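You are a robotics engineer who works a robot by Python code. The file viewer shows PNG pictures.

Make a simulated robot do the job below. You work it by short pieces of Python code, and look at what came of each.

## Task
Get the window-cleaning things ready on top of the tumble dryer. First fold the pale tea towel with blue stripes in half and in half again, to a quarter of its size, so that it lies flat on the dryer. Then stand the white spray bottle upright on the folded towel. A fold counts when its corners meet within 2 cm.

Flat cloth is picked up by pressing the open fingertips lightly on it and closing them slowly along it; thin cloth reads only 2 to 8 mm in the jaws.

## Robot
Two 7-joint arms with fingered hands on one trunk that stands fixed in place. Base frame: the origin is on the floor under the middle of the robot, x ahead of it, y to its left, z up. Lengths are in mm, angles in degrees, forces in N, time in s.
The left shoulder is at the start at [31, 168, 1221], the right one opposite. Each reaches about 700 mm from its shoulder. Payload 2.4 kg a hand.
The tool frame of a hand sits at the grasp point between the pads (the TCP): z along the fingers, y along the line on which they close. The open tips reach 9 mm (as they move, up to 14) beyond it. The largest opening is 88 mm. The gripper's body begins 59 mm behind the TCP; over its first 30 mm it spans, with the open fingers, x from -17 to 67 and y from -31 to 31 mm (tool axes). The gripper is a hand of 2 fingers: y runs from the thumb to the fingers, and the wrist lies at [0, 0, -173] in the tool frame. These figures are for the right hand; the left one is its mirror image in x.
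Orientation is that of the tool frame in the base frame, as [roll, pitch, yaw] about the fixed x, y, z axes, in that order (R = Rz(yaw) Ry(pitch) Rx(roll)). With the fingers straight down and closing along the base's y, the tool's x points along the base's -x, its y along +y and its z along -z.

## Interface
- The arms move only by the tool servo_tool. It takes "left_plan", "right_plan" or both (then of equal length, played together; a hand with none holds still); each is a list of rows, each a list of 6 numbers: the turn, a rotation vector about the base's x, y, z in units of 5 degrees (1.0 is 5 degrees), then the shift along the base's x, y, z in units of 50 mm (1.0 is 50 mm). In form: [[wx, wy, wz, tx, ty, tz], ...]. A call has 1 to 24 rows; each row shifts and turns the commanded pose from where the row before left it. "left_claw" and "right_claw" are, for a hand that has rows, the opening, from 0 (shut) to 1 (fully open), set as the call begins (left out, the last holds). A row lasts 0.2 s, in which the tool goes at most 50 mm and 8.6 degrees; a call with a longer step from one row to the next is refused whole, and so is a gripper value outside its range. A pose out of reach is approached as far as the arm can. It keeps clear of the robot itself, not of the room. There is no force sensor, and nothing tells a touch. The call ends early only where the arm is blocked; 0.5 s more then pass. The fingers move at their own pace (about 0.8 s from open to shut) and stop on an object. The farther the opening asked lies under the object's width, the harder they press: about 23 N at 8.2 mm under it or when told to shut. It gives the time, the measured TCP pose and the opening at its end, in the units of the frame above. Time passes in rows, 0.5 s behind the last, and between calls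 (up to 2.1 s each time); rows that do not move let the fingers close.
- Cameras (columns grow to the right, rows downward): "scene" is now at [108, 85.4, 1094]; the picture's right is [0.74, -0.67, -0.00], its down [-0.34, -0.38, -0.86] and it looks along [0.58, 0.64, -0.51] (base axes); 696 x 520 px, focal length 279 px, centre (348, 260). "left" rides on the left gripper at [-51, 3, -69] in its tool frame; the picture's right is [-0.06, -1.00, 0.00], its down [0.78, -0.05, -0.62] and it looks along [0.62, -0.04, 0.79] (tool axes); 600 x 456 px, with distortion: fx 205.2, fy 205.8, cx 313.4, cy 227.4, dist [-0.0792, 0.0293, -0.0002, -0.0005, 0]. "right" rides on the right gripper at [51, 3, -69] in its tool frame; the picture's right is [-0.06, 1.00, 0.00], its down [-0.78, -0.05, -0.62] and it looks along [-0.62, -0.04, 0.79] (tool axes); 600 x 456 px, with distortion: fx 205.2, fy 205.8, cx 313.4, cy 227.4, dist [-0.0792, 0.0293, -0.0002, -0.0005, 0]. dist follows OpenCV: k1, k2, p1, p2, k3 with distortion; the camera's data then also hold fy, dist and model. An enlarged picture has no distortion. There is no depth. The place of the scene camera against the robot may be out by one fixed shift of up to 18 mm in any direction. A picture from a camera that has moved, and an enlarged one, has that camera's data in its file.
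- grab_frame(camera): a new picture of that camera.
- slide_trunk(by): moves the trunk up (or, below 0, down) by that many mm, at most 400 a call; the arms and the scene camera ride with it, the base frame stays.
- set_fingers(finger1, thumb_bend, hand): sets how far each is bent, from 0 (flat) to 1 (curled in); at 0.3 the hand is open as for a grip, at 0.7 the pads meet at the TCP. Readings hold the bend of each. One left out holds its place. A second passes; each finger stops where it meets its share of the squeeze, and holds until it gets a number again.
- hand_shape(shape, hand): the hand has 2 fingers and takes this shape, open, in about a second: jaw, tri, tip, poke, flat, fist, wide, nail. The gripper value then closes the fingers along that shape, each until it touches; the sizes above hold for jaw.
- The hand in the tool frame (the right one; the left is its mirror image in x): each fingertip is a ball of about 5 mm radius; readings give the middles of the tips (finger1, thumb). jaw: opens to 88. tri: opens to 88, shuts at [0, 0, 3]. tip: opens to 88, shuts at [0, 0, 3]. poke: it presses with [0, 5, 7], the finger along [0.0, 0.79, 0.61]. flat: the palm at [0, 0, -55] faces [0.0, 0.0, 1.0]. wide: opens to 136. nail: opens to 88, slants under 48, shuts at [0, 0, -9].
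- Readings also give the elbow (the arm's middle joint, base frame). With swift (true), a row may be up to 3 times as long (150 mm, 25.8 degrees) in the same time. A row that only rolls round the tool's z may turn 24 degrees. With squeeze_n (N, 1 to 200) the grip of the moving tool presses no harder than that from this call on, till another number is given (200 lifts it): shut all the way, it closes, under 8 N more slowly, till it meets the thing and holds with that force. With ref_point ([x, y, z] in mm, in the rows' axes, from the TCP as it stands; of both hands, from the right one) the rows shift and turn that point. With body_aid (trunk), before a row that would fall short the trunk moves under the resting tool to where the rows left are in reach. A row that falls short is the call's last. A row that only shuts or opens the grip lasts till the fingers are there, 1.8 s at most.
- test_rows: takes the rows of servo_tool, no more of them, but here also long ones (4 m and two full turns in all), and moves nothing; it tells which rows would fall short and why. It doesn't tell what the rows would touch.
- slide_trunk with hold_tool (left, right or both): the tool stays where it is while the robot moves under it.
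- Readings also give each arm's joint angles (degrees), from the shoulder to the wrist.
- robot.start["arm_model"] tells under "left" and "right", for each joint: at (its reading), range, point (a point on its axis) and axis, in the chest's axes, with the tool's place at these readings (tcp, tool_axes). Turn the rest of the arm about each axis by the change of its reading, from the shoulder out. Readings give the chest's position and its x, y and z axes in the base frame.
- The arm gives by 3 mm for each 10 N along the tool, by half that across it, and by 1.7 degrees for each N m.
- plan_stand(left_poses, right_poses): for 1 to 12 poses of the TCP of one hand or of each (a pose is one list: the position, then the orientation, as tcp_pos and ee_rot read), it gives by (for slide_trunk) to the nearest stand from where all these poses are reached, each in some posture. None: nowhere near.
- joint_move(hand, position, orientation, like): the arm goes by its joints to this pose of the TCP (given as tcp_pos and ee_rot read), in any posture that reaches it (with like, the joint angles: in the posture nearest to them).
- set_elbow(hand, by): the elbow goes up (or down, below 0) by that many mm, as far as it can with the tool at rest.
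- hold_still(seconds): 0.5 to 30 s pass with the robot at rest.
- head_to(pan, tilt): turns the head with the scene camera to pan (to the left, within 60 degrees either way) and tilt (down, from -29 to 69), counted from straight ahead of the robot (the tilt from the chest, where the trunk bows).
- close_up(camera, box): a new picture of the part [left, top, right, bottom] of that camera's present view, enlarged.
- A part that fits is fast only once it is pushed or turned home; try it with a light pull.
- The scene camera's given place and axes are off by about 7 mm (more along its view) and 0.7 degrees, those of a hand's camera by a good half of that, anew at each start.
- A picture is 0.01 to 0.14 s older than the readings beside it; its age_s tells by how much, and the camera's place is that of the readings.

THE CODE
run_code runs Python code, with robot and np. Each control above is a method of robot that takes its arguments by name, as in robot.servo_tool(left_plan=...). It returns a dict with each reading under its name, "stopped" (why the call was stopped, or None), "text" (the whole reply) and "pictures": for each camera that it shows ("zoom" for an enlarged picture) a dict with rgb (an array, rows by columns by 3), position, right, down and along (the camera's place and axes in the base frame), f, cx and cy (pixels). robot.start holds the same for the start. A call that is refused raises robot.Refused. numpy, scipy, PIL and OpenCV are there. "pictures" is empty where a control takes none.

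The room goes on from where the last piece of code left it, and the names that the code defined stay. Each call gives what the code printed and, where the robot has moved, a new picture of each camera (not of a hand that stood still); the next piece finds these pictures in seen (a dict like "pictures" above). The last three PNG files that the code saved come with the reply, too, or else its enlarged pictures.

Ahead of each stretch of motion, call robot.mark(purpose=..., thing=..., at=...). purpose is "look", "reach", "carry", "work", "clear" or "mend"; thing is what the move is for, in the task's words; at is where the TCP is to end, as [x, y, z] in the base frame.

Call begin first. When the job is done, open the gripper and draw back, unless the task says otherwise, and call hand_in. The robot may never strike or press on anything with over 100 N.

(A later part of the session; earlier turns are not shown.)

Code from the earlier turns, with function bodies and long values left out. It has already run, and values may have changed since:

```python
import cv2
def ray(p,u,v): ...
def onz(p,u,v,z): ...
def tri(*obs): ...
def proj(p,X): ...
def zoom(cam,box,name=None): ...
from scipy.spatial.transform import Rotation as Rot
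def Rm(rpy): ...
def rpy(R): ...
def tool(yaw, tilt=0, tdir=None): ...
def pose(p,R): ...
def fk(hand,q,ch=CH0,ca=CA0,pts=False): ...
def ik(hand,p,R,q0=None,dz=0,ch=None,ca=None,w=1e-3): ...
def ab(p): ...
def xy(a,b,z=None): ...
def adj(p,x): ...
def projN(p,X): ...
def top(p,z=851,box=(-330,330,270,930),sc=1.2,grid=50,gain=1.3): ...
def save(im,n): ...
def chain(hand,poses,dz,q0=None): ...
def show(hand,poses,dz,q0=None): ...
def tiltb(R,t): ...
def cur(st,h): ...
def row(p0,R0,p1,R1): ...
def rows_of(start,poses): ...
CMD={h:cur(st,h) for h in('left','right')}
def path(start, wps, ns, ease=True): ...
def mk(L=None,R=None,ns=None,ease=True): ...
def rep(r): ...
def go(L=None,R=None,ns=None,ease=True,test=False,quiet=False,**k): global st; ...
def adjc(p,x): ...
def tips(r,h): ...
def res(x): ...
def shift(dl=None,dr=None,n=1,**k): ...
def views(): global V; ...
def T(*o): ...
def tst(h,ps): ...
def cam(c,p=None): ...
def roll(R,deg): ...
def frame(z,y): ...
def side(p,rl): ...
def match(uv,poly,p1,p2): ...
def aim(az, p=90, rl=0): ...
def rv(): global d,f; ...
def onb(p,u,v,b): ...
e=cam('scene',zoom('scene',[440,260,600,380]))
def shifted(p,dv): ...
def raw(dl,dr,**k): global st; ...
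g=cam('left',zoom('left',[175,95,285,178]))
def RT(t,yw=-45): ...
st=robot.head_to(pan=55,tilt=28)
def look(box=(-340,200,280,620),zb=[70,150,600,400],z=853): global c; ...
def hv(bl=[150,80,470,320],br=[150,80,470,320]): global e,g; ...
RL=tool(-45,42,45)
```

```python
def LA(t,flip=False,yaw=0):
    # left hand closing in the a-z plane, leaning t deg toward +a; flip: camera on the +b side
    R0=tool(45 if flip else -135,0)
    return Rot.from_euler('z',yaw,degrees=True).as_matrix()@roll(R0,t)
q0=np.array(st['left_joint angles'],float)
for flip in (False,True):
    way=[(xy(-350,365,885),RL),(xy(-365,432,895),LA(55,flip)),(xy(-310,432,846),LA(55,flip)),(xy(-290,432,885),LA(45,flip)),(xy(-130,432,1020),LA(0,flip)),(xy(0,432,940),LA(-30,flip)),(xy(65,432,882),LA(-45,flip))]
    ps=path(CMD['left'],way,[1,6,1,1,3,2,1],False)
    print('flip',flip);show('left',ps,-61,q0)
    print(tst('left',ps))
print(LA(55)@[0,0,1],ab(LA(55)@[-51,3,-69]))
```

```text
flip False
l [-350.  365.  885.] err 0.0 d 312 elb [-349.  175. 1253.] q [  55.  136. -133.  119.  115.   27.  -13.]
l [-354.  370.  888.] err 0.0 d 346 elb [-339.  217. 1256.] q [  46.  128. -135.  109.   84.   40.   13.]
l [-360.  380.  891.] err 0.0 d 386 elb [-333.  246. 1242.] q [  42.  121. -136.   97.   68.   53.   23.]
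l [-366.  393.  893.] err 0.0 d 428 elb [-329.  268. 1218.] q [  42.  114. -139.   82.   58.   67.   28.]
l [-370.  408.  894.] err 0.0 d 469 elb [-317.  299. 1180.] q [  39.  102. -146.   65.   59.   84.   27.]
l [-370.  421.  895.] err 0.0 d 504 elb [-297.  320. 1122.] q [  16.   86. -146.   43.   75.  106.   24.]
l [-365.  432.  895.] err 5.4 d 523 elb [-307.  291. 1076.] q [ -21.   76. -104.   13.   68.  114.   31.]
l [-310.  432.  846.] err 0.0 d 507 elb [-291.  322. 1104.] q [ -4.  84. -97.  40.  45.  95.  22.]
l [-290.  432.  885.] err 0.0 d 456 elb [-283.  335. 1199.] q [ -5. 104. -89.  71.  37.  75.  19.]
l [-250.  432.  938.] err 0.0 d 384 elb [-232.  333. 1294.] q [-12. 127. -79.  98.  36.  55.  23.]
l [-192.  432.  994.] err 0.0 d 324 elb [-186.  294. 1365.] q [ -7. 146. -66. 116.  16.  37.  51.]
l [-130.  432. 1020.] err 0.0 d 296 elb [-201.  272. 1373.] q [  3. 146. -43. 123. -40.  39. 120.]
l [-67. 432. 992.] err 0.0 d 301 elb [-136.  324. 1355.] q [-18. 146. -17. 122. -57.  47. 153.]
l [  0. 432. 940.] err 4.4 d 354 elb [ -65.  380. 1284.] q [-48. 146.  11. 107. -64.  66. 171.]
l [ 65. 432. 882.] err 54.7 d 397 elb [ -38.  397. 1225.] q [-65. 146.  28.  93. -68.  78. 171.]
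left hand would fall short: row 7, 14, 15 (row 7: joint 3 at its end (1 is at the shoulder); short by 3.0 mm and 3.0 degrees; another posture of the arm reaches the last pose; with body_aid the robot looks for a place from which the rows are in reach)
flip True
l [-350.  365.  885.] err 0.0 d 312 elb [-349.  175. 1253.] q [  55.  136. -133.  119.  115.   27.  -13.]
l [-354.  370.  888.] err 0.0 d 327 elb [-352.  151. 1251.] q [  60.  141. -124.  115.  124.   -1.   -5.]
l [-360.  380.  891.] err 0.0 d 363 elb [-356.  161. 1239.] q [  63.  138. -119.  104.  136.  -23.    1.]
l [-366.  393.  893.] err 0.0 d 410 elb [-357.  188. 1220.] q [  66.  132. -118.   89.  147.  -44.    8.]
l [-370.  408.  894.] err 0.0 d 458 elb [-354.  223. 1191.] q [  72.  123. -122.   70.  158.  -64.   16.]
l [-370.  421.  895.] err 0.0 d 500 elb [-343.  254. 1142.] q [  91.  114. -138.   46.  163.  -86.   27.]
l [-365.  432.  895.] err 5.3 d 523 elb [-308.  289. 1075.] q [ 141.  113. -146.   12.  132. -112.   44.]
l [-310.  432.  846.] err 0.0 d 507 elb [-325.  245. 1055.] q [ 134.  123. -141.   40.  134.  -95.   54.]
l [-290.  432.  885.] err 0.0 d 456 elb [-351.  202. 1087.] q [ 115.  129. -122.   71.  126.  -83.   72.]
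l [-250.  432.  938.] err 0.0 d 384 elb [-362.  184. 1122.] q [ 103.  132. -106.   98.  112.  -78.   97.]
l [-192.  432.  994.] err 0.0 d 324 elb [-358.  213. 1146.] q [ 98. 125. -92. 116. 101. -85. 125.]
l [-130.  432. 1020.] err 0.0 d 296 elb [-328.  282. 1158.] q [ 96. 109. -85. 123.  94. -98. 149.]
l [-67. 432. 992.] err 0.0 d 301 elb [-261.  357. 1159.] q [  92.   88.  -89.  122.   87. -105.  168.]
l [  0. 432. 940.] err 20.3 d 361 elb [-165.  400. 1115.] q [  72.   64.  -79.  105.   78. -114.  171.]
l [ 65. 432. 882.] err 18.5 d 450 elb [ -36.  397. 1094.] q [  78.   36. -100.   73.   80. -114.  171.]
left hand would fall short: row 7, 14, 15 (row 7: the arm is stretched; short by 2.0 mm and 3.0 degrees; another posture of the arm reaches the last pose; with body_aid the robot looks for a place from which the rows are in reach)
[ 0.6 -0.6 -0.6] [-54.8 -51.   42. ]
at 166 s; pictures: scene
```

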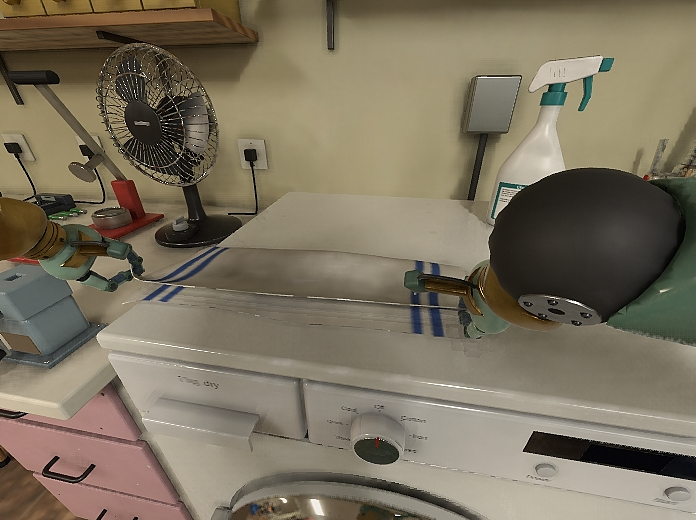

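```python
def LB(t,ph,flip=False): return roll(tiltb(tool(45 if flip else -135,0),ph),t)
for flip in (False,True):
  for ph in (20,30,40):
    way=[(xy(-350,365,885),RL),(xy(-355,420,880),LB(55,ph,flip)),(xy(-310,432,846),LB(55,ph,flip)),(xy(-290,432,885),LB(45,ph,flip)),(xy(-130,432,1020),LB(0,ph,flip)),(xy(0,432,940),LB(-30,ph,flip)),(xy(65,432,882),LB(-45,ph,flip))]
    ps=path(CMD['left'],way,[1,6,1,1,4,3,2],False)
    print('flip',flip,ph);
    ch=chain('left',ps,-61,q0)
    for i in (6,7,12,15,17): print('  ',ab(ps[i][0]).round(),round(ch[i][1],1),round(ch[i][3]),ch[i][2].round(),ch[i][0].round())
    print(tst('left',ps)[:200])
```

```text
flip False 20
   [-355.  420.  880.] 0.0 486 [-356.  216. 1130.] [  96.  122. -146.   55.    4.   76.   35.]
   [-310.  432.  846.] 0.0 472 [-355.  207. 1106.] [ 105.  125. -146.   63.   -6.   66.   39.]
   [-130.  432. 1020.] 0.0 236 [-232.  243. 1372.] [ 14. 146. -48. 139. -90.  27. 164.]
   [  0. 432. 940.] 29.6 308 [-187.  389. 1099.] [  60.   67.  -68.  120. -123.  114.  171.]
   [ 65. 432. 882.] 34.0 413 [ -55.  398. 1085.] [  74.   40.  -97.   88. -120.  114.  171.]
left hand would fall short: row 12, 15, 16, 17, 18 (row 12: joint 2 at its end (1 is at the shoulder); short by 6.0 mm and 1.0 degrees; another posture of the arm reaches the last pose; with body_aid 
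flip False 30
   [-355.  420.  880.] 0.0 469 [-361.  200. 1144.] [  90.  125. -146.   65.   17.   67.   26.]
   [-310.  432.  846.] 0.0 455 [-360.  188. 1114.] [ 101.  129. -146.   71.    5.   56.   30.]
   [-130.  432. 1020.] 7.7 218 [-235.  241. 1371.] [ 15. 146. -51. 143.  61. -27.  11.]
   [  0. 432. 940.] 0.0 282 [ -60.  382. 1279.] [-50. 146.  16. 127.  75. -73.  28.]
   [ 65. 432. 882.] 52.4 333 [ -37.  397. 1226.] [-65. 146.  31. 113.  78. -82.  16.]
left hand would fall short: row 13, 14, 15, 16, 17, 18 (row 13: joint 2, 4 at its end (1 is at the shoulder); short by 28.0 mm and 7.0 degrees; another posture of the arm reaches the last pose; with b
flip False 40
   [-355.  420.  880.] 0.0 452 [-365.  181. 1148.] [  88.  129. -146.   72.   27.   60.   17.]
   [-310.  432.  846.] 0.0 439 [-363.  166. 1112.] [ 101.  134. -146.   78.   15.   48.   21.]
   [-130.  432. 1020.] 28.3 218 [-227.  249. 1371.] [ 11. 146. -53. 143.  35. -26.  33.]
   [  0. 432. 940.] 0.0 264 [ -54.  387. 1265.] [-54. 146.  17. 131.  64. -81.  37.]
   [ 65. 432. 882.] 57.3 315 [ -38.  397. 1226.] [-65. 146.  30. 118.  69. -85.  21.]
left hand would fall short: row 12, 13, 14, 15, 16, 17, 18 (row 12: joint 4 at its end (1 is at the shoulder); short by 10.0 mm and 2.0 degrees; another posture of the arm reaches the last pose; with 
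flip True 20
   [-355.  420.  880.] 0.0 486 [-358.  191. 1104.] [ 106.  130. -135.   55.  163.  -77.   45.]
   [-310.  432.  846.] 0.0 472 [-354.  192. 1089.] [ 111.  130. -140.   63.  162.  -67.   46.]
   [-130.  432. 1020.] 0.0 236 [-232.  242. 1372.] [ 14. 146. -48. 139.  90. -27. 164.]
   [  0. 432. 940.] 29.6 308 [-187.  389. 1099.] [  60.   67.  -68.  120.   57. -114.  171.]
   [ 65. 432. 882.] 33.9 413 [ -56.  399. 1085.] [  74.   40.  -97.   88.   60. -114.  171.]
left hand would fall short: row 15, 16, 17, 18 (row 15: joint 7 at its end (1 is at the shoulder); short by 42.0 mm and 8.0 degrees; the last pose is in reach with the trunk moved by 100.0 mm; with bo
flip True 30
   [-355.  420.  880.] 0.0 469 [-361.  155. 1099.] [ 106.  138. -131.   65.  163.  -67.   45.]
   [-310.  432.  846.] 0.0 455 [-356.  158. 1080.] [ 111.  138. -137.   71.  161.  -57.   45.]
   [-130.  432. 1020.] 45.9 218 [-211.  268. 1370.] [  4. 146. -62. 143. 163.  21.  80.]
   [  0. 432. 940.] 146.8 239 [-108.  360. 1318.] [-34. 146. -34. 138. 163.  36.  86.]
   [ 65. 432. 882.] 207.4 313 [ -74.  386. 1273.] [-50. 146. -18. 119. 163.  18.  91.]
left hand would fall short: row 7, 8, 12, 13, 14, 15, 16, 17, 18 (row 7: joint 7 at its end (1 is at the shoulder); short by 4.0 mm and 8.0 degrees; the last pose is in reach with the trunk moved by 5
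flip True 40
   [-355.  420.  880.] 0.0 452 [-358.  123. 1088.] [ 108.  145. -128.   72.  163.  -58.   44.]
   [-310.  432.  846.] 0.0 439 [-352.  126. 1066.] [ 113.  145. -134.   78.  161.  -48.   43.]
   [-130.  432. 1020.] 42.0 218 [-209.  270. 1370.] [  3. 146. -62. 143. 163.  28.  79.]
   [  0. 432. 940.] 139.9 218 [ -99.  369. 1306.] [-39. 146. -34. 143. 163.  56.  79.]
   [ 65. 432. 882.] 201.7 262 [ -70.  392. 1258.] [-54. 146. -20. 132. 163.  55.  74.]
left hand would fall short: row 12, 13, 14, 15, 16, 17, 18 (row 12: joint 2, 4 at its end (1 is at the shoulder); short by 14.0 mm and 3.0 degrees; the last pose is in reach with the trunk moved by 10
at 166 s; pictures: scene
```

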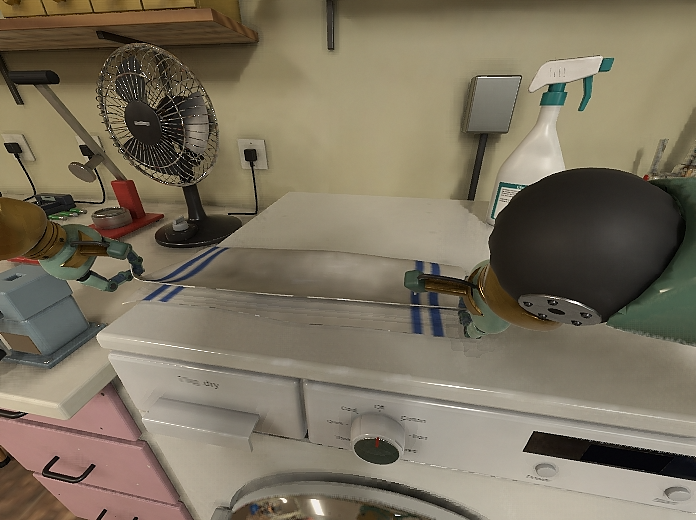

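```python
def flipway(ph,t0=52,t1=-40,ph1=None):
    ph1=ph if ph1 is None else ph1
    return [(xy(-345,430,872),LB(t0,ph)),(xy(-310,432,846),LB(t0,ph)),(xy(-290,432,885),LB(45,ph)),(xy(-175,432,985),LB(10,ph)),(xy(-75,432,990),LB(-15,(ph+ph1)/2)),(xy(0,432,935),LB(-30,ph1)),(xy(68,432,880),LB(t1,ph1))]
res=[]
for ph in (5,12,20):
  for mid,Rm in dict(v=tool(-90,0),v2=tool(-70,10,45),v3=tool(-100,20,-45),o=tool(-90,45,0),o2=tool(-90,25,0),n=None).items():
    way=[(xy(-345,368,885),RL)]+([] if Rm is None else [(xy(-350,400,895),Rm)])+flipway(ph)
    ns=[1]+([5] if Rm is None else [3,3])+[1,1,3,2,2,2]
    ps=path(CMD['left'],way,ns,False)
    print(ph,mid,tst('left',ps)[:150])
```

```text
5 v every row is in reach
5 v2 every row is in reach
5 v3 left hand would fall short: row 16, 17, 18 (row 16: joint 2, 7 at its end (1 is at the shoulder); short by 50.0 mm and 8.0 degrees; another posture of
5 o left hand would fall short: row 16, 17, 18 (row 16: joint 2, 7 at its end (1 is at the shoulder); short by 49.0 mm and 8.0 degrees; another posture of
5 o2 left hand would fall short: row 16, 17, 18 (row 16: joint 2, 7 at its end (1 is at the shoulder); short by 49.0 mm and 8.0 degrees; another posture of
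5 n left hand would fall short: row 15, 16, 17 (row 15: joint 2, 7 at its end (1 is at the shoulder); short by 50.0 mm and 8.0 degrees; another posture of
12 v every row is in reach
12 v2 every row is in reach
12 v3 left hand would fall short: row 14, 15, 16, 17, 18 (row 14: joint 2, 7 at its end (1 is at the shoulder); short by 11.0 mm and 3.0 degrees; another po
12 o left hand would fall short: row 14, 15, 16, 17, 18 (row 14: joint 2, 7 at its end (1 is at the shoulder); short by 10.0 mm and 2.0 degrees; another po
12 o2 left hand would fall short: row 14, 15, 16, 17, 18 (row 14: joint 2, 7 at its end (1 is at the shoulder); short by 10.0 mm and 2.0 degrees; another po
12 n left hand would fall short: row 13, 14, 15, 16, 17 (row 13: joint 2, 7 at its end (1 is at the shoulder); short by 9.0 mm and 2.0 degrees; another pos
20 v left hand would fall short: row 18 (row 18: joint 1, 2 at its end (1 is at the shoulder); short by 32.0 mm and 4.0 degrees; another posture of the arm
20 v2 every row is in reach
20 v3 left hand would fall short: row 18 (row 18: joint 1, 2 at its end (1 is at the shoulder); short by 31.0 mm and 4.0 degrees; another posture of the arm
20 o left hand would fall short: row 18 (row 18: joint 1, 2 at its end (1 is at the shoulder); short by 31.0 mm and 4.0 degrees; another posture of the arm
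20 o2 left hand would fall short: row 18 (row 18: joint 1, 2 at its end (1 is at the shoulder); short by 31.0 mm and 4.0 degrees; another posture of the arm
20 n left hand would fall short: row 17 (row 17: joint 1, 2 at its end (1 is at the shoulder); short by 30.0 mm and 4.0 degrees; another posture of the arm
at 166 s; pictures: scene
```

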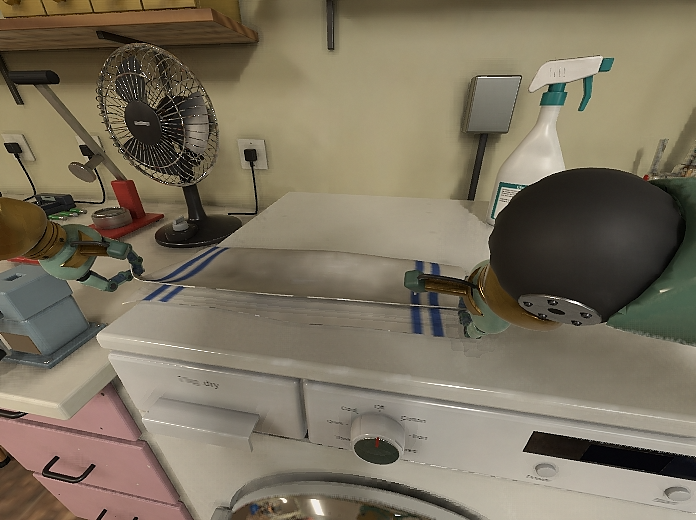

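```python
RR=CMD['right'][1];RP=tool(10,48,100);PH=12
Lw=[(xy(-324,388,872),RL),(xy(-346,370,882),RL),(xy(-352,400,897),tool(-70,10,45)),(xy(-350,430,876),LB(52,PH))]
Rw=[(xy(72,377,872),RR),(xy(96,358,881),RR),(xy(160,320,920),tool(-25,44,65)),(xy(210,290,930),RP)]
ns=[3,3,6,12]
kw,end=mk(Lw,Rw,ns,False)
print(robot.test_rows(**kw)['text'][:300])
ps=path(CMD['left'],Lw+flipway(PH)[1:],[1,1,3,5,1,1,3,2,2,2],False);print(tst('left',ps))
print(np.abs(np.array(kw['left_plan'])[:,:3]).max(),np.round(np.linalg.norm(np.array(kw['left_plan'])[:,:3],axis=1)*5,1))
```

```text
every row is in reach
left fingertips at the last pose, as now bent (base frame): [[60.0, 545.0, 876.0], [56.0, 548.0, 876.0]]
right fingertips at the last pose, as now bent (base frame): [[352.0, 63.0, 932.0], [353.0, 57.0, 927.0]]
every row is in reach
1.003774759642909 [0.  0.  0.  0.  0.  0.  6.7 6.7 6.7 6.7 6.7 6.7 6.1 6.1 6.1 6.1 6.1 6.1
 6.1 6.1 6.1 6.1 6.1 6.1]
at 166 s; pictures: scene
```

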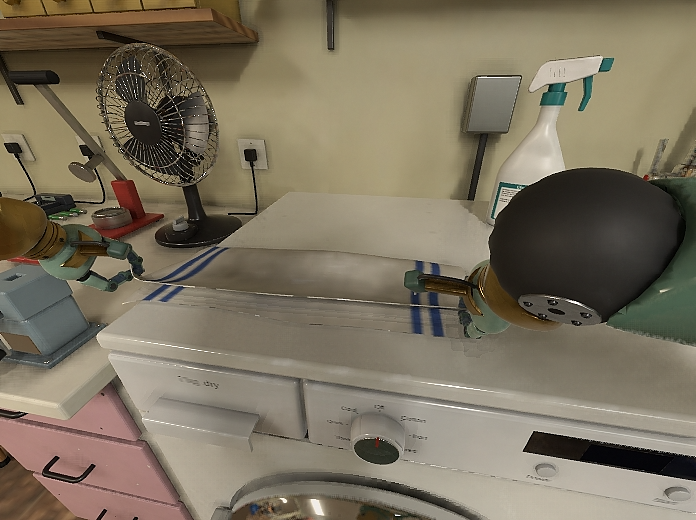

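```python
robot.mark(purpose='clear',thing='pale tea towel with blue stripes',at=list(xy(-346,370,882)))
go(L=Lw[:2],R=Rw[:2],ns=[3,3],ease=False,left_claw=0.22,right_claw=0.22)
look(box=(-380,200,240,620),zb=[50,150,580,400]);hv(bl=[130,60,490,330],br=[130,60,490,330])
```

```text
Traceback (most recent call last):
  File "code119", line 2, in <module>
    go(L=Lw[:2],R=Rw[:2],ns=[3,3],ease=False,left_claw=0.22,right_claw=0.22)
    ~~^^^^^^^^^^^^^^^^^^^^^^^^^^^^^^^^^^^^^^^^^^^^^^^^^^^^^^^^^^^^^^^^^^^^^^
  File "code11", line 36, in go
    if not quiet or st['stopped']: rep(st)
                                   ~~~^^^^
  File "code11", line 26, in rep
    p,R=cur(r,h)
        ~~~^^^^^
  File "code8", line 2, in cur
    def cur(st,h): return np.array(st[h+'_tcp_pos'],float),Rm(st[h+'_ee_rot'])
                                                           ~~^^^^^^^^^^^^^^^^^
TypeError: 'NoneType' object is not callable
at 169 s; pictures: scene, right, left
```

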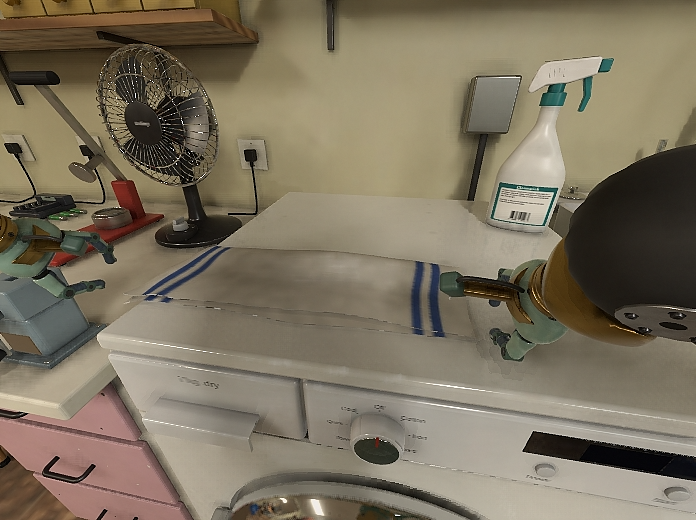

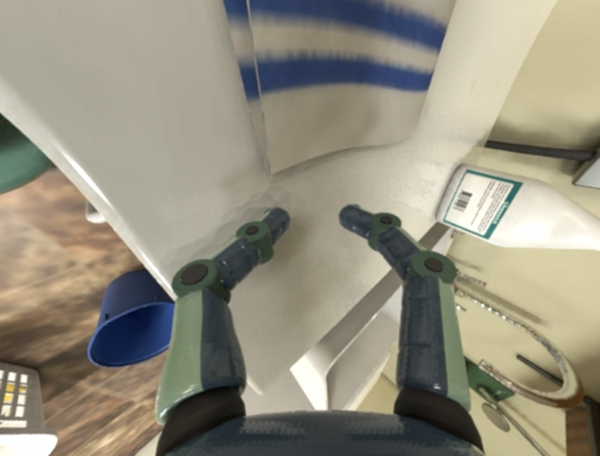

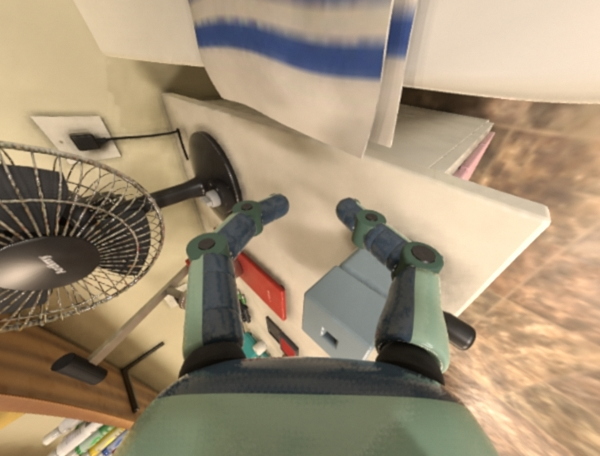

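```python
def Rm(e): return Rot.from_euler('xyz',e,degrees=True).as_matrix()
rep(st)
look(box=(-380,200,240,620),zb=[50,150,580,400]);hv(bl=[170,0,470,225],br=[170,0,470,225])
c1=cam('scene',zoom('scene',[110,235,240,330]));c2=cam('scene',zoom('scene',[390,250,510,345]))
save(np.clip(np.hstack([c1['rgb'],c2['rgb']])*1.3,0,255).astype('u1'),'d.png')
```

```text
left ab [-345.3  366.8  881.9] d [ 0.7 -3.2 -0.1] drot [ 0.1 -0.1  0.2] w 19.8 tips [[0.9, 14.8, 4.0], [0.0, -14.8, 3.1]] elb [-346.  187. 1253.] q [  55.  134. -135.  119.  115.   30.  -12.]
right ab [ 96.4 356.  882.5] d [ 0.4 -2.   1.5] drot [-0.   0.  -0.1] w 18.9 tips [[0.2, 14.7, 3.1], [0.0, -15.0, 3.3]] elb [ 300.   95. 1047.] q [  71.    0. -102.  103.   24.  -67.   72.]
t 168.6 stopped None chest [18.5, 1.6, 1161.8]
at 169 s; pictures: t.png, h.png, d.png
```

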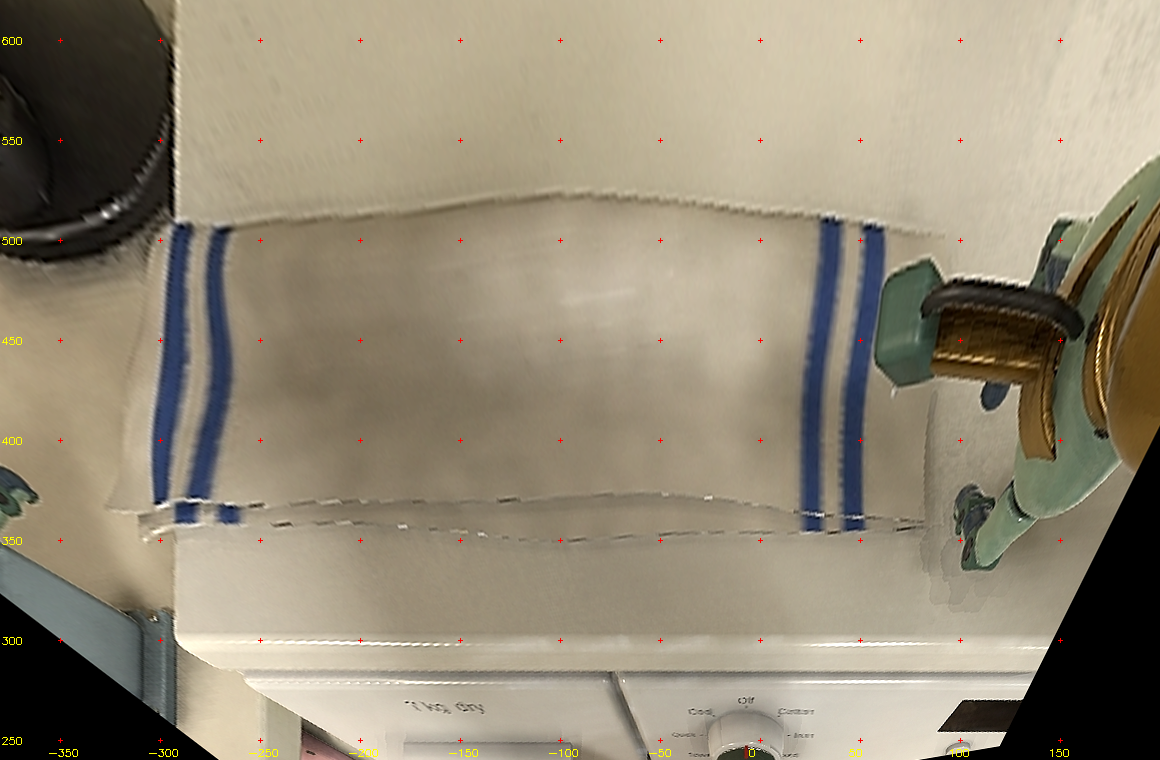

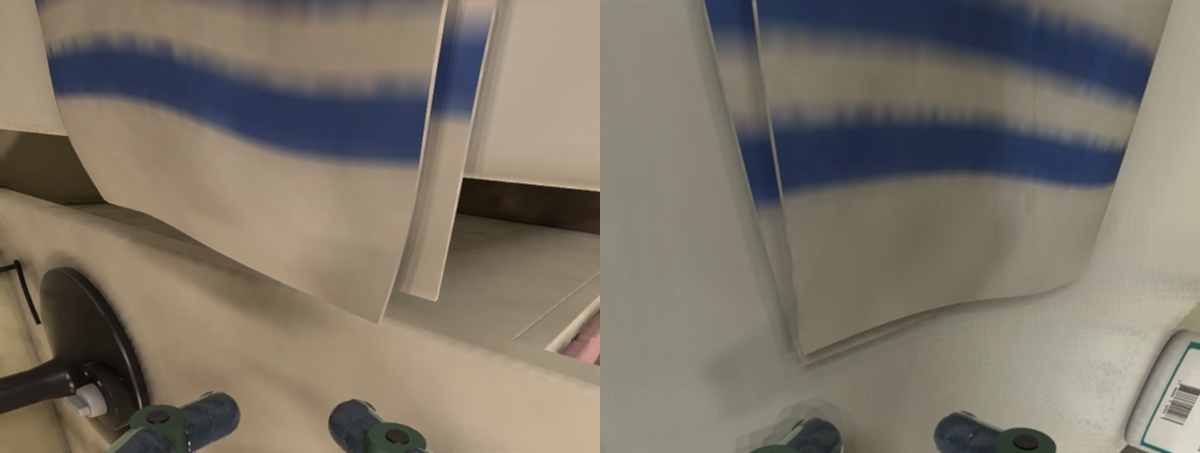

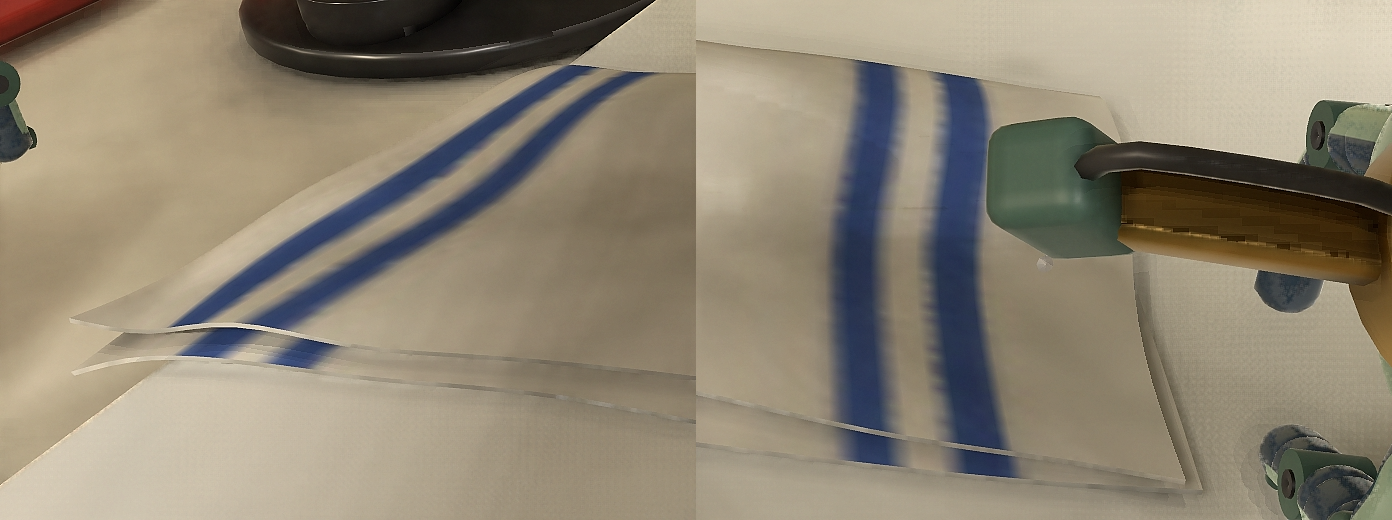

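```python
print('L top',T((c1,71,320),(g,379,322)),'L low',T((c1,73,373),(g,437,300)))
print('R top',T((c2,1184-696,482),(e,803-600,357)),'R low',T((c2,1202-696,490),(e,805-600,366)))
print('R crease end',T((c2,1100-696,97),(e,1087-600,277)))
poly=[(379,322),(300,290),(220,252),(160,220),(130,208),(103,202),(80,165)]
for uv in [(130,292),(200,255),(270,213),(330,175),(400,140),(460,105),(510,75)]:
    print(uv,match(uv,poly,c1,g))
```

```text
L top (array([-327. ,  364.2,  852.5]), [1.0, 1.0]) L low (array([-320.8,  355. ,  845.1]), [1.2, 1.2])
R top (array([ 85.3, 363.1, 849.9]), [1.8, 1.8]) R low (array([ 89.2, 364.4, 847.3]), [1.7, 1.7])
R crease end (array([ 82.9, 460.5, 875.1]), [1.8, 1.8])
(130, 292) (array([-327.4,  380.9,  849.7]), [0.0, 0.0])
(200, 255) (array([-326.6,  400.3,  847.8]), [0.1, 0.1])
(270, 213) (array([-324.3,  421.2,  847.9]), [0.0, 0.0])
(330, 175) (array([-321.1,  439.8,  849.2]), [0.1, 0.1])
(400, 140) (array([-319.2,  464.6,  846.9]), [0.0, 0.0])
(460, 105) (array([-319. ,  490.6,  845. ]), [0.0, 0.0])
(510, 75) (array([-307.6,  500.8,  850.9]), [0.2, 0.2])
at 169 s; pictures: none, as the robot has not moved
```

```python
robot.mark(purpose='reach',thing='pale tea towel with blue stripes',at=list(xy(-350,430,876)))
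go(L=Lw[2:],R=Rw[2:],ns=[6,11],ease=False,left_claw=0.42,right_claw=0.22)
look(box=(-380,200,240,620),zb=[50,150,580,400]);hv(bl=[130,40,490,310],br=[130,40,490,310])
```

```text
left ab [-350.7  427.5  876.1] d [-0.7 -2.5  0.1] drot [-0.3 -0.1  0.2] w 36.5 tips [[0.0, 23.5, 4.1], [0.4, -23.7, 2.8]] elb [-344.  204. 1068.] q [ 122.  132. -123.   50.  134.  -90. -124.]
right ab [210.8 288.3 931.7] d [ 0.8 -1.7  1.7] drot [ 0.1 -0.1 -0.3] w 18.9 tips [[0.2, 14.7, 3.1], [0.0, -15.0, 3.3]] elb [ 401.  -11. 1126.] q [  88.   33. -106.  103.  117.  -34.  -51.]
t 172.6 stopped None chest [18.3, 1.3, 1159.8]
at 173 s; pictures: scene, right, left, d.png, t.png, h.png
```

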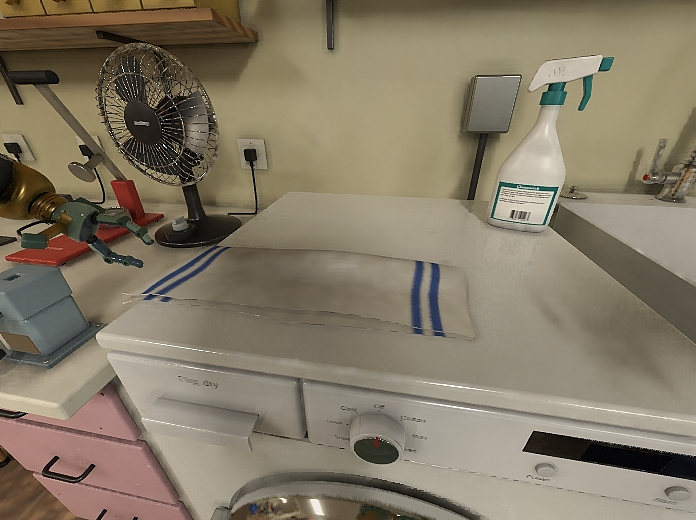

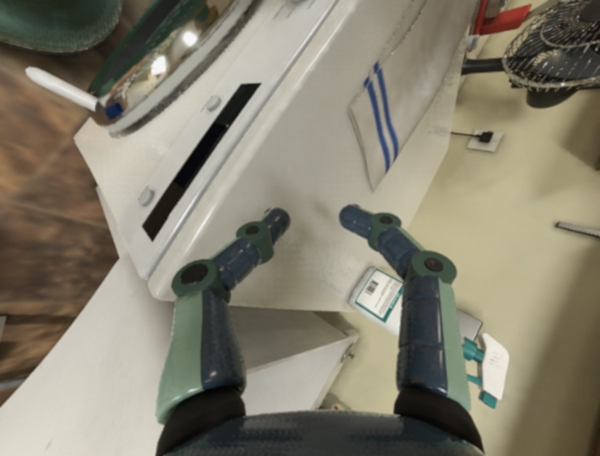

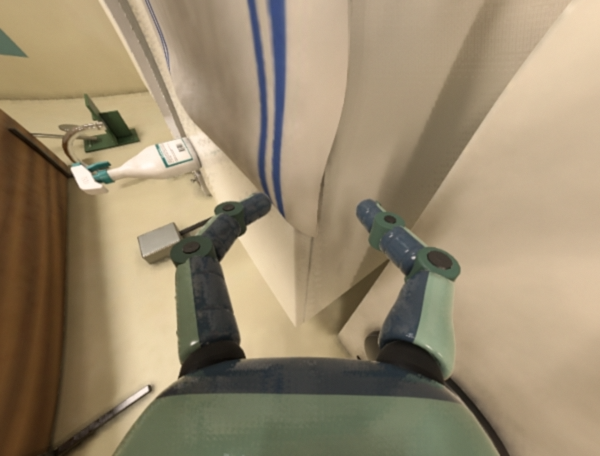

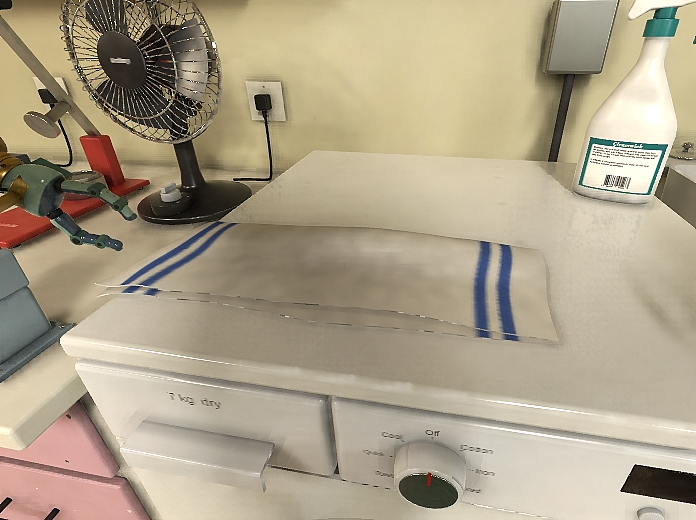

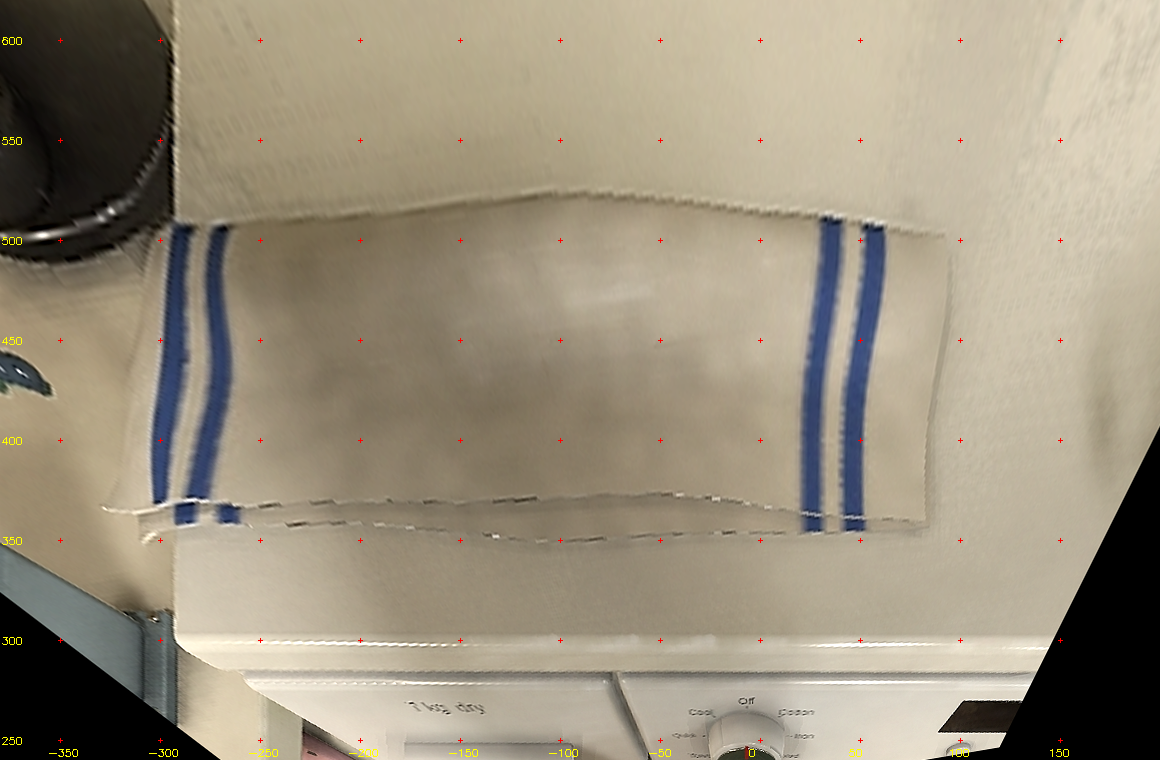

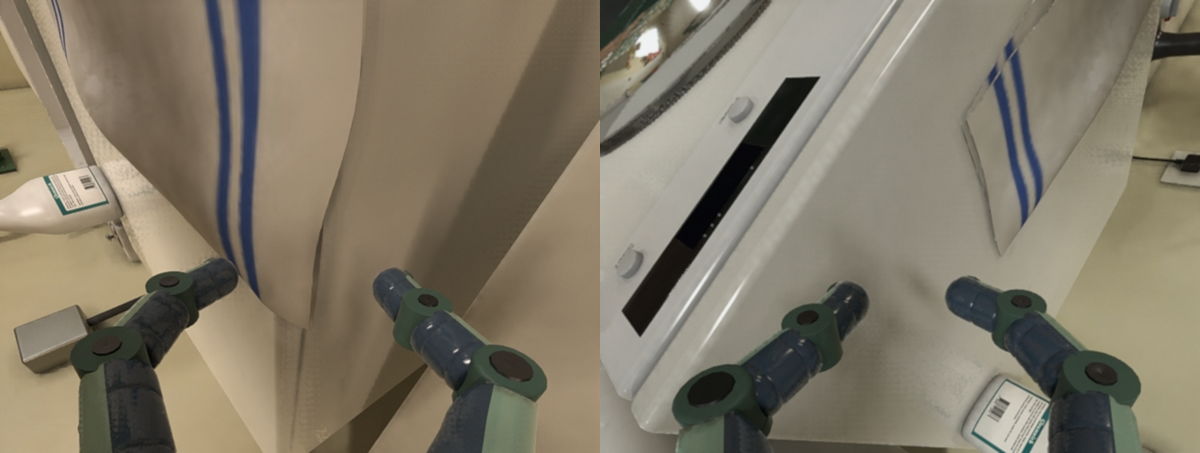

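```python
c1=cam('scene',zoom('scene',[110,235,240,330]))
g2=cam('left',zoom('left',[220,0,440,260]))
save(np.hstack([np.clip(c1['rgb']*1.3,0,255).astype('u1')[:g2['rgb'].shape[0]],np.clip(g2['rgb']*1.4,0,255).astype('u1')]),'d.png');print(g2['rgb'].shape)
im=np.clip(g2['rgb']*1.4,0,255).astype('u1').copy()
for b_ in range(400,860,20):
    for X_,col in (((-294,b_,850),(255,0,0)),((-321,min(b_,500),847),(0,255,0))):
        u,v=proj(g2,xy(*X_));cv2.circle(im,(int(u),int(v)),2,col,-1)
save(cv2.resize(im,None,fx=1.5,fy=1.5),'g2.png')
```

```text
(453, 600, 3)
at 173 s; pictures: d.png, g2.png
```

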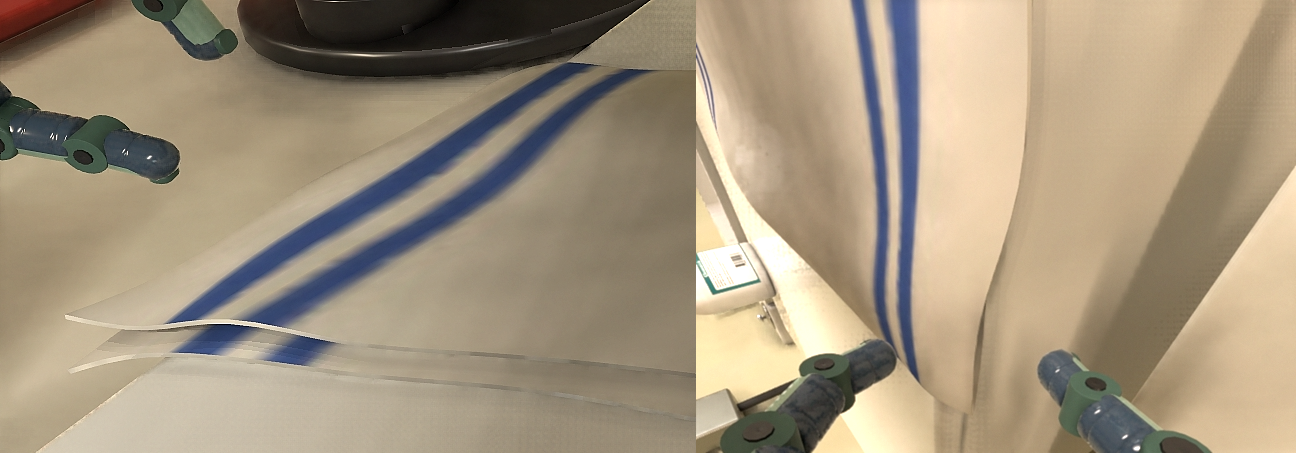

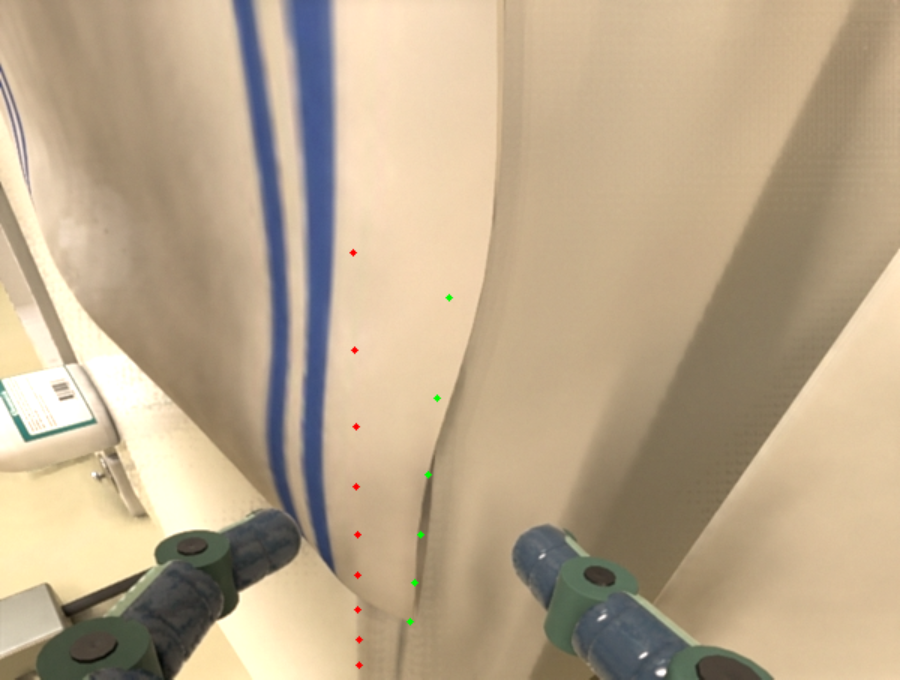

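```python
RG=LB(55,PH)
robot.mark(purpose='reach',thing='pale tea towel with blue stripes',at=list(xy(-291,433,877)))
go(L=[(xy(-318,431,851),RG),(xy(-302,433,851),RG),(xy(-300,433,867),RG),(xy(-291,433,877),RG)],ns=[4,2,2,2])
c1=cam('scene',zoom('scene',[110,205,270,325]))
g2=cam('left',zoom('left',[170,60,450,290]))
save(np.hstack([np.clip(c1['rgb']*1.3,0,255).astype('u1')[:g2['rgb'].shape[0]],np.clip(g2['rgb']*1.4,0,255).astype('u1')]),'d.png')
```

```text
left ab [-290.6  431.   876.3] d [ 0.4 -2.  -0.7] drot [-0.  -0.1  0.1] w 37.3 tips [[0.0, 23.5, 4.1], [0.0, -25.1, 3.6]] elb [-345.  178. 1069.] q [ 120.  137. -124.   70.  134.  -79. -115.]
right ab [210.6 288.2 931.5] d [ 0.6 -1.8  1.5] drot [ 0.  -0.1  0.1] w 18.9 tips [[0.2, 14.7, 3.1], [0.0, -15.0, 3.3]] elb [ 402.  -12. 1125.] q [  87.   32. -105.  103.  118.  -34.  -52.]
t 175.1 stopped None chest [18.0, 2.1, 1161.8]
at 175 s; pictures: scene, left, d.png
```

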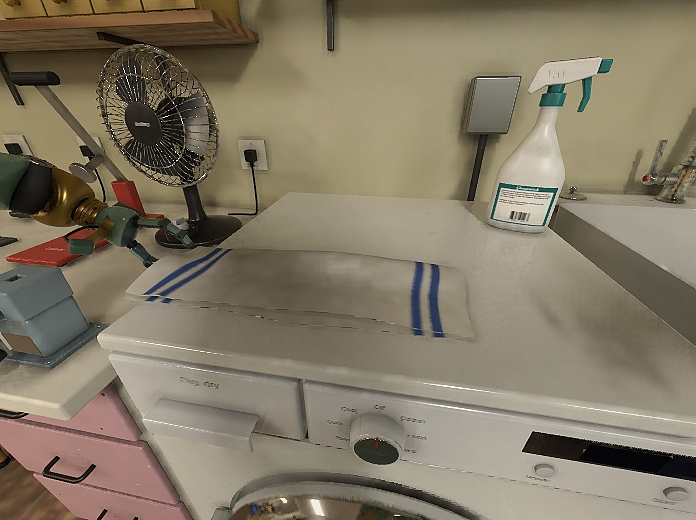

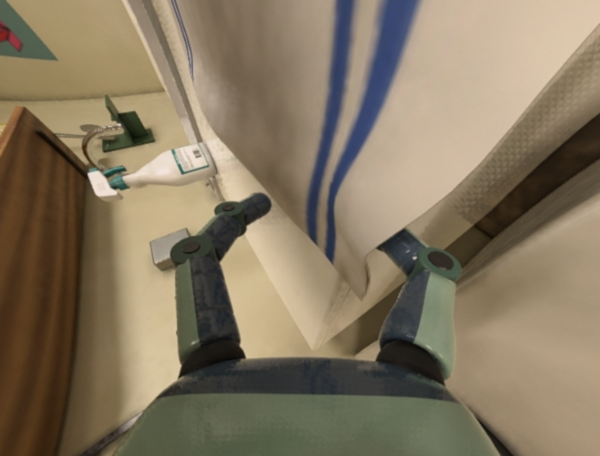

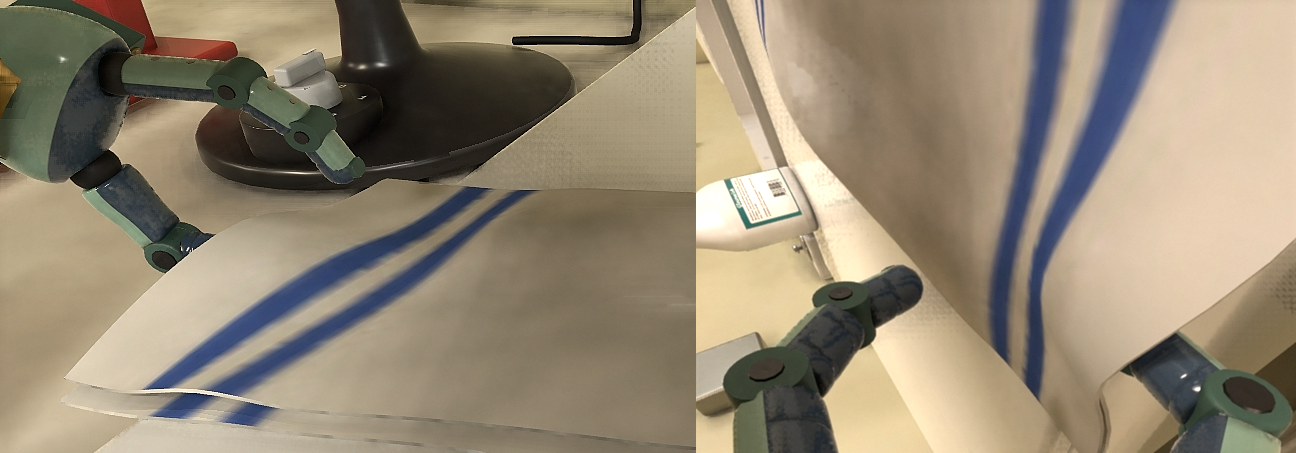

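```python
robot.mark(purpose='reach',thing='pale tea towel with blue stripes',at=list(xy(-296,433,876)))
go(L=[(xy(-296,433,876),RG),(xy(-296,433,876),RG)],ns=[2,2],left_claw=0,squeeze_n=12)
c1=cam('scene',zoom('scene',[110,205,270,325]))
g2=cam('left',zoom('left',[200,110,420,290]))
save(np.hstack([np.clip(c1['rgb']*1.3,0,255).astype('u1')[:g2['rgb'].shape[0]],np.clip(g2['rgb']*1.4,0,255).astype('u1')]),'d.png')
```

```text
left ab [-297.1  431.   875.7] d [-1.1 -2.  -0.3] drot [-0.3 -0.2  0.2] w 21.0 tips [[-0.2, 6.5, 4.2], [-0.1, -25.9, 2.7]] elb [-348.  179. 1064.] q [ 121.  137. -124.   67.  134.  -80. -116.]
right ab [210.8 288.1 931.4] d [ 0.8 -1.9  1.4] drot [ 0.  -0.1  0.1] w 18.9 tips [[0.2, 14.7, 3.1], [0.0, -15.0, 3.3]] elb [ 402.  -12. 1125.] q [  87.   32. -105.  103.  118.  -34.  -52.]
t 176.4 stopped None chest [18.3, 2.0, 1161.8]
at 177 s; pictures: scene, left, d.png
```

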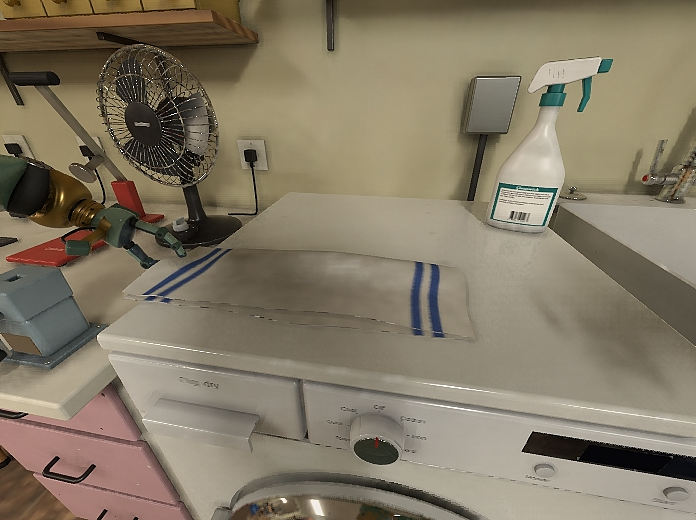

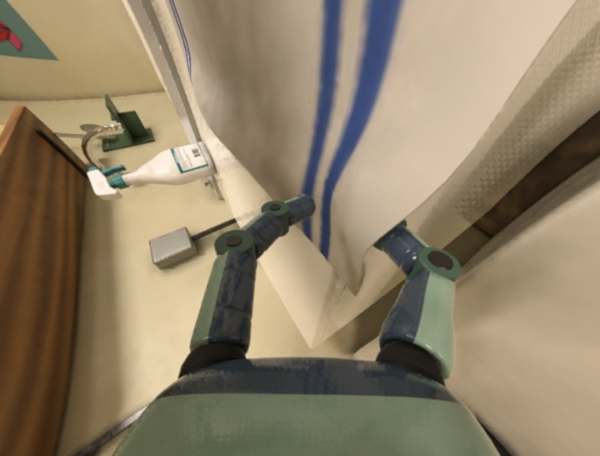

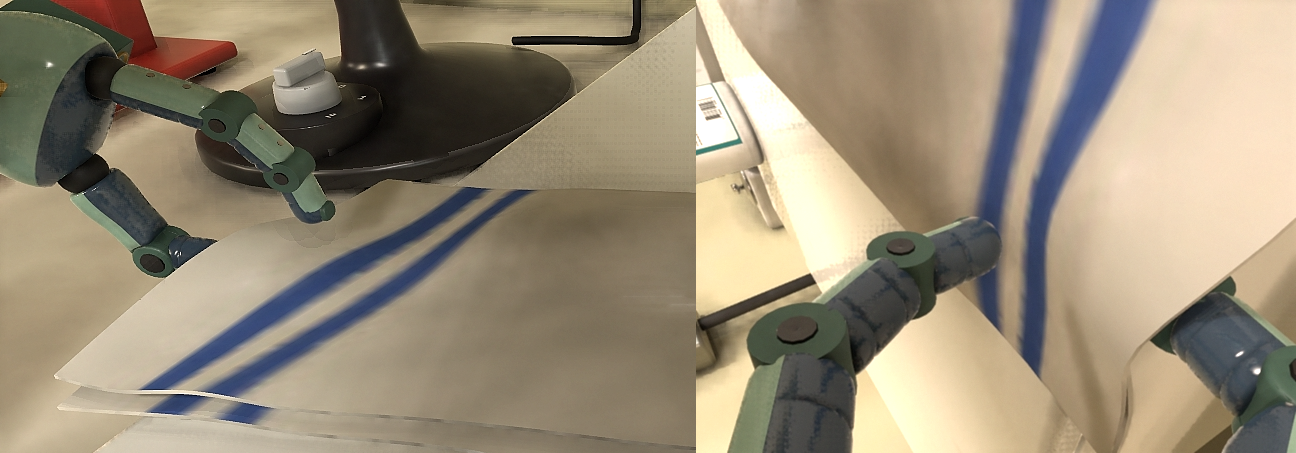

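```python
r=robot.grab_frame(camera='left');print(r['text'][:900])
g2=cam('left',zoom('left',[200,110,420,290]));c1=cam('scene',zoom('scene',[110,205,270,325]))
save(np.hstack([np.clip(c1['rgb']*1.3,0,255).astype('u1')[:g2['rgb'].shape[0]],np.clip(g2['rgb']*1.4,0,255).astype('u1')]),'d.png')
```

```text
taken
at 179 s; pictures: d.png
```

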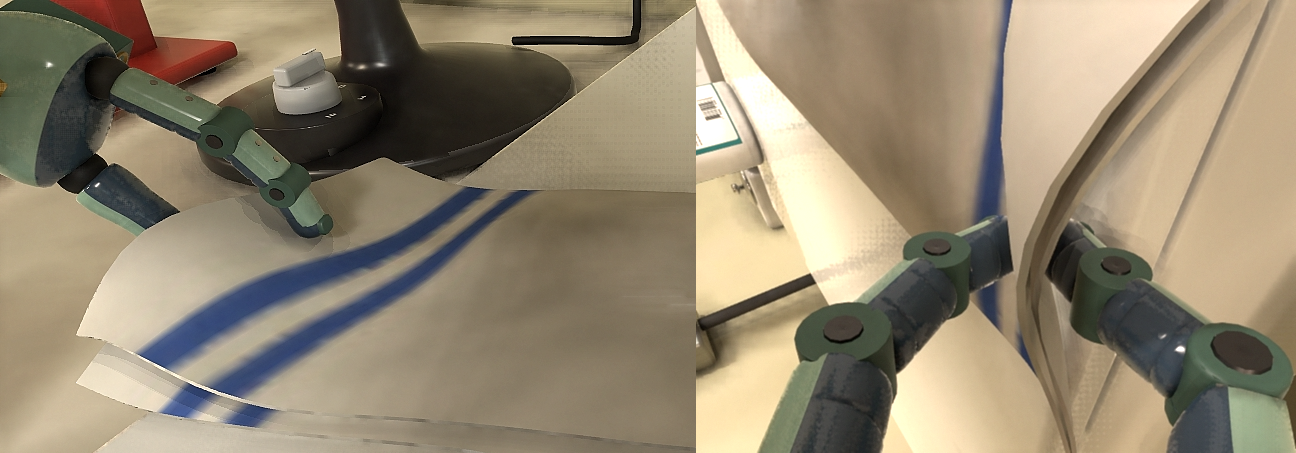

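```python
robot.mark(purpose='work',thing='pale tea towel with blue stripes',at=list(xy(-50,433,977)))
way=[(xy(-232,433,936),LB(36,PH)),(xy(-168,433,990),LB(16,PH)),(xy(-110,433,1006),LB(-2,PH)),(xy(-50,433,977),LB(-18,PH))]
go(L=way,ns=[4,4,3,4])
look(box=(-300,280,200,620),zb=[150,130,570,400]);hv(bl=[100,20,500,320],br=[280,0,520,220])
```

```text
left ab [-49.9 430.3 976.2] d [ 0.1 -2.7 -0.8] drot [-0.4 -0.1 -0.1] w 0.0 tips [[-0.2, 0.1, 4.3], [-0.5, -11.4, 4.5]] elb [-250.  365. 1147.] q [  59.   85.  -59.  132.   73. -106.   -3.]
right ab [210.9 288.1 931.5] d [ 0.9 -1.9  1.5] drot [ 0.  -0.1  0.1] w 18.9 tips [[0.2, 14.7, 3.1], [0.0, -15.0, 3.3]] elb [ 401.  -14. 1125.] q [  87.   32. -106.  103.  117.  -34.  -52.]
t 182.2 stopped None chest [19.6, 1.0, 1161.1]
at 183 s; pictures: scene, left, d.png, t.png, h.png
```

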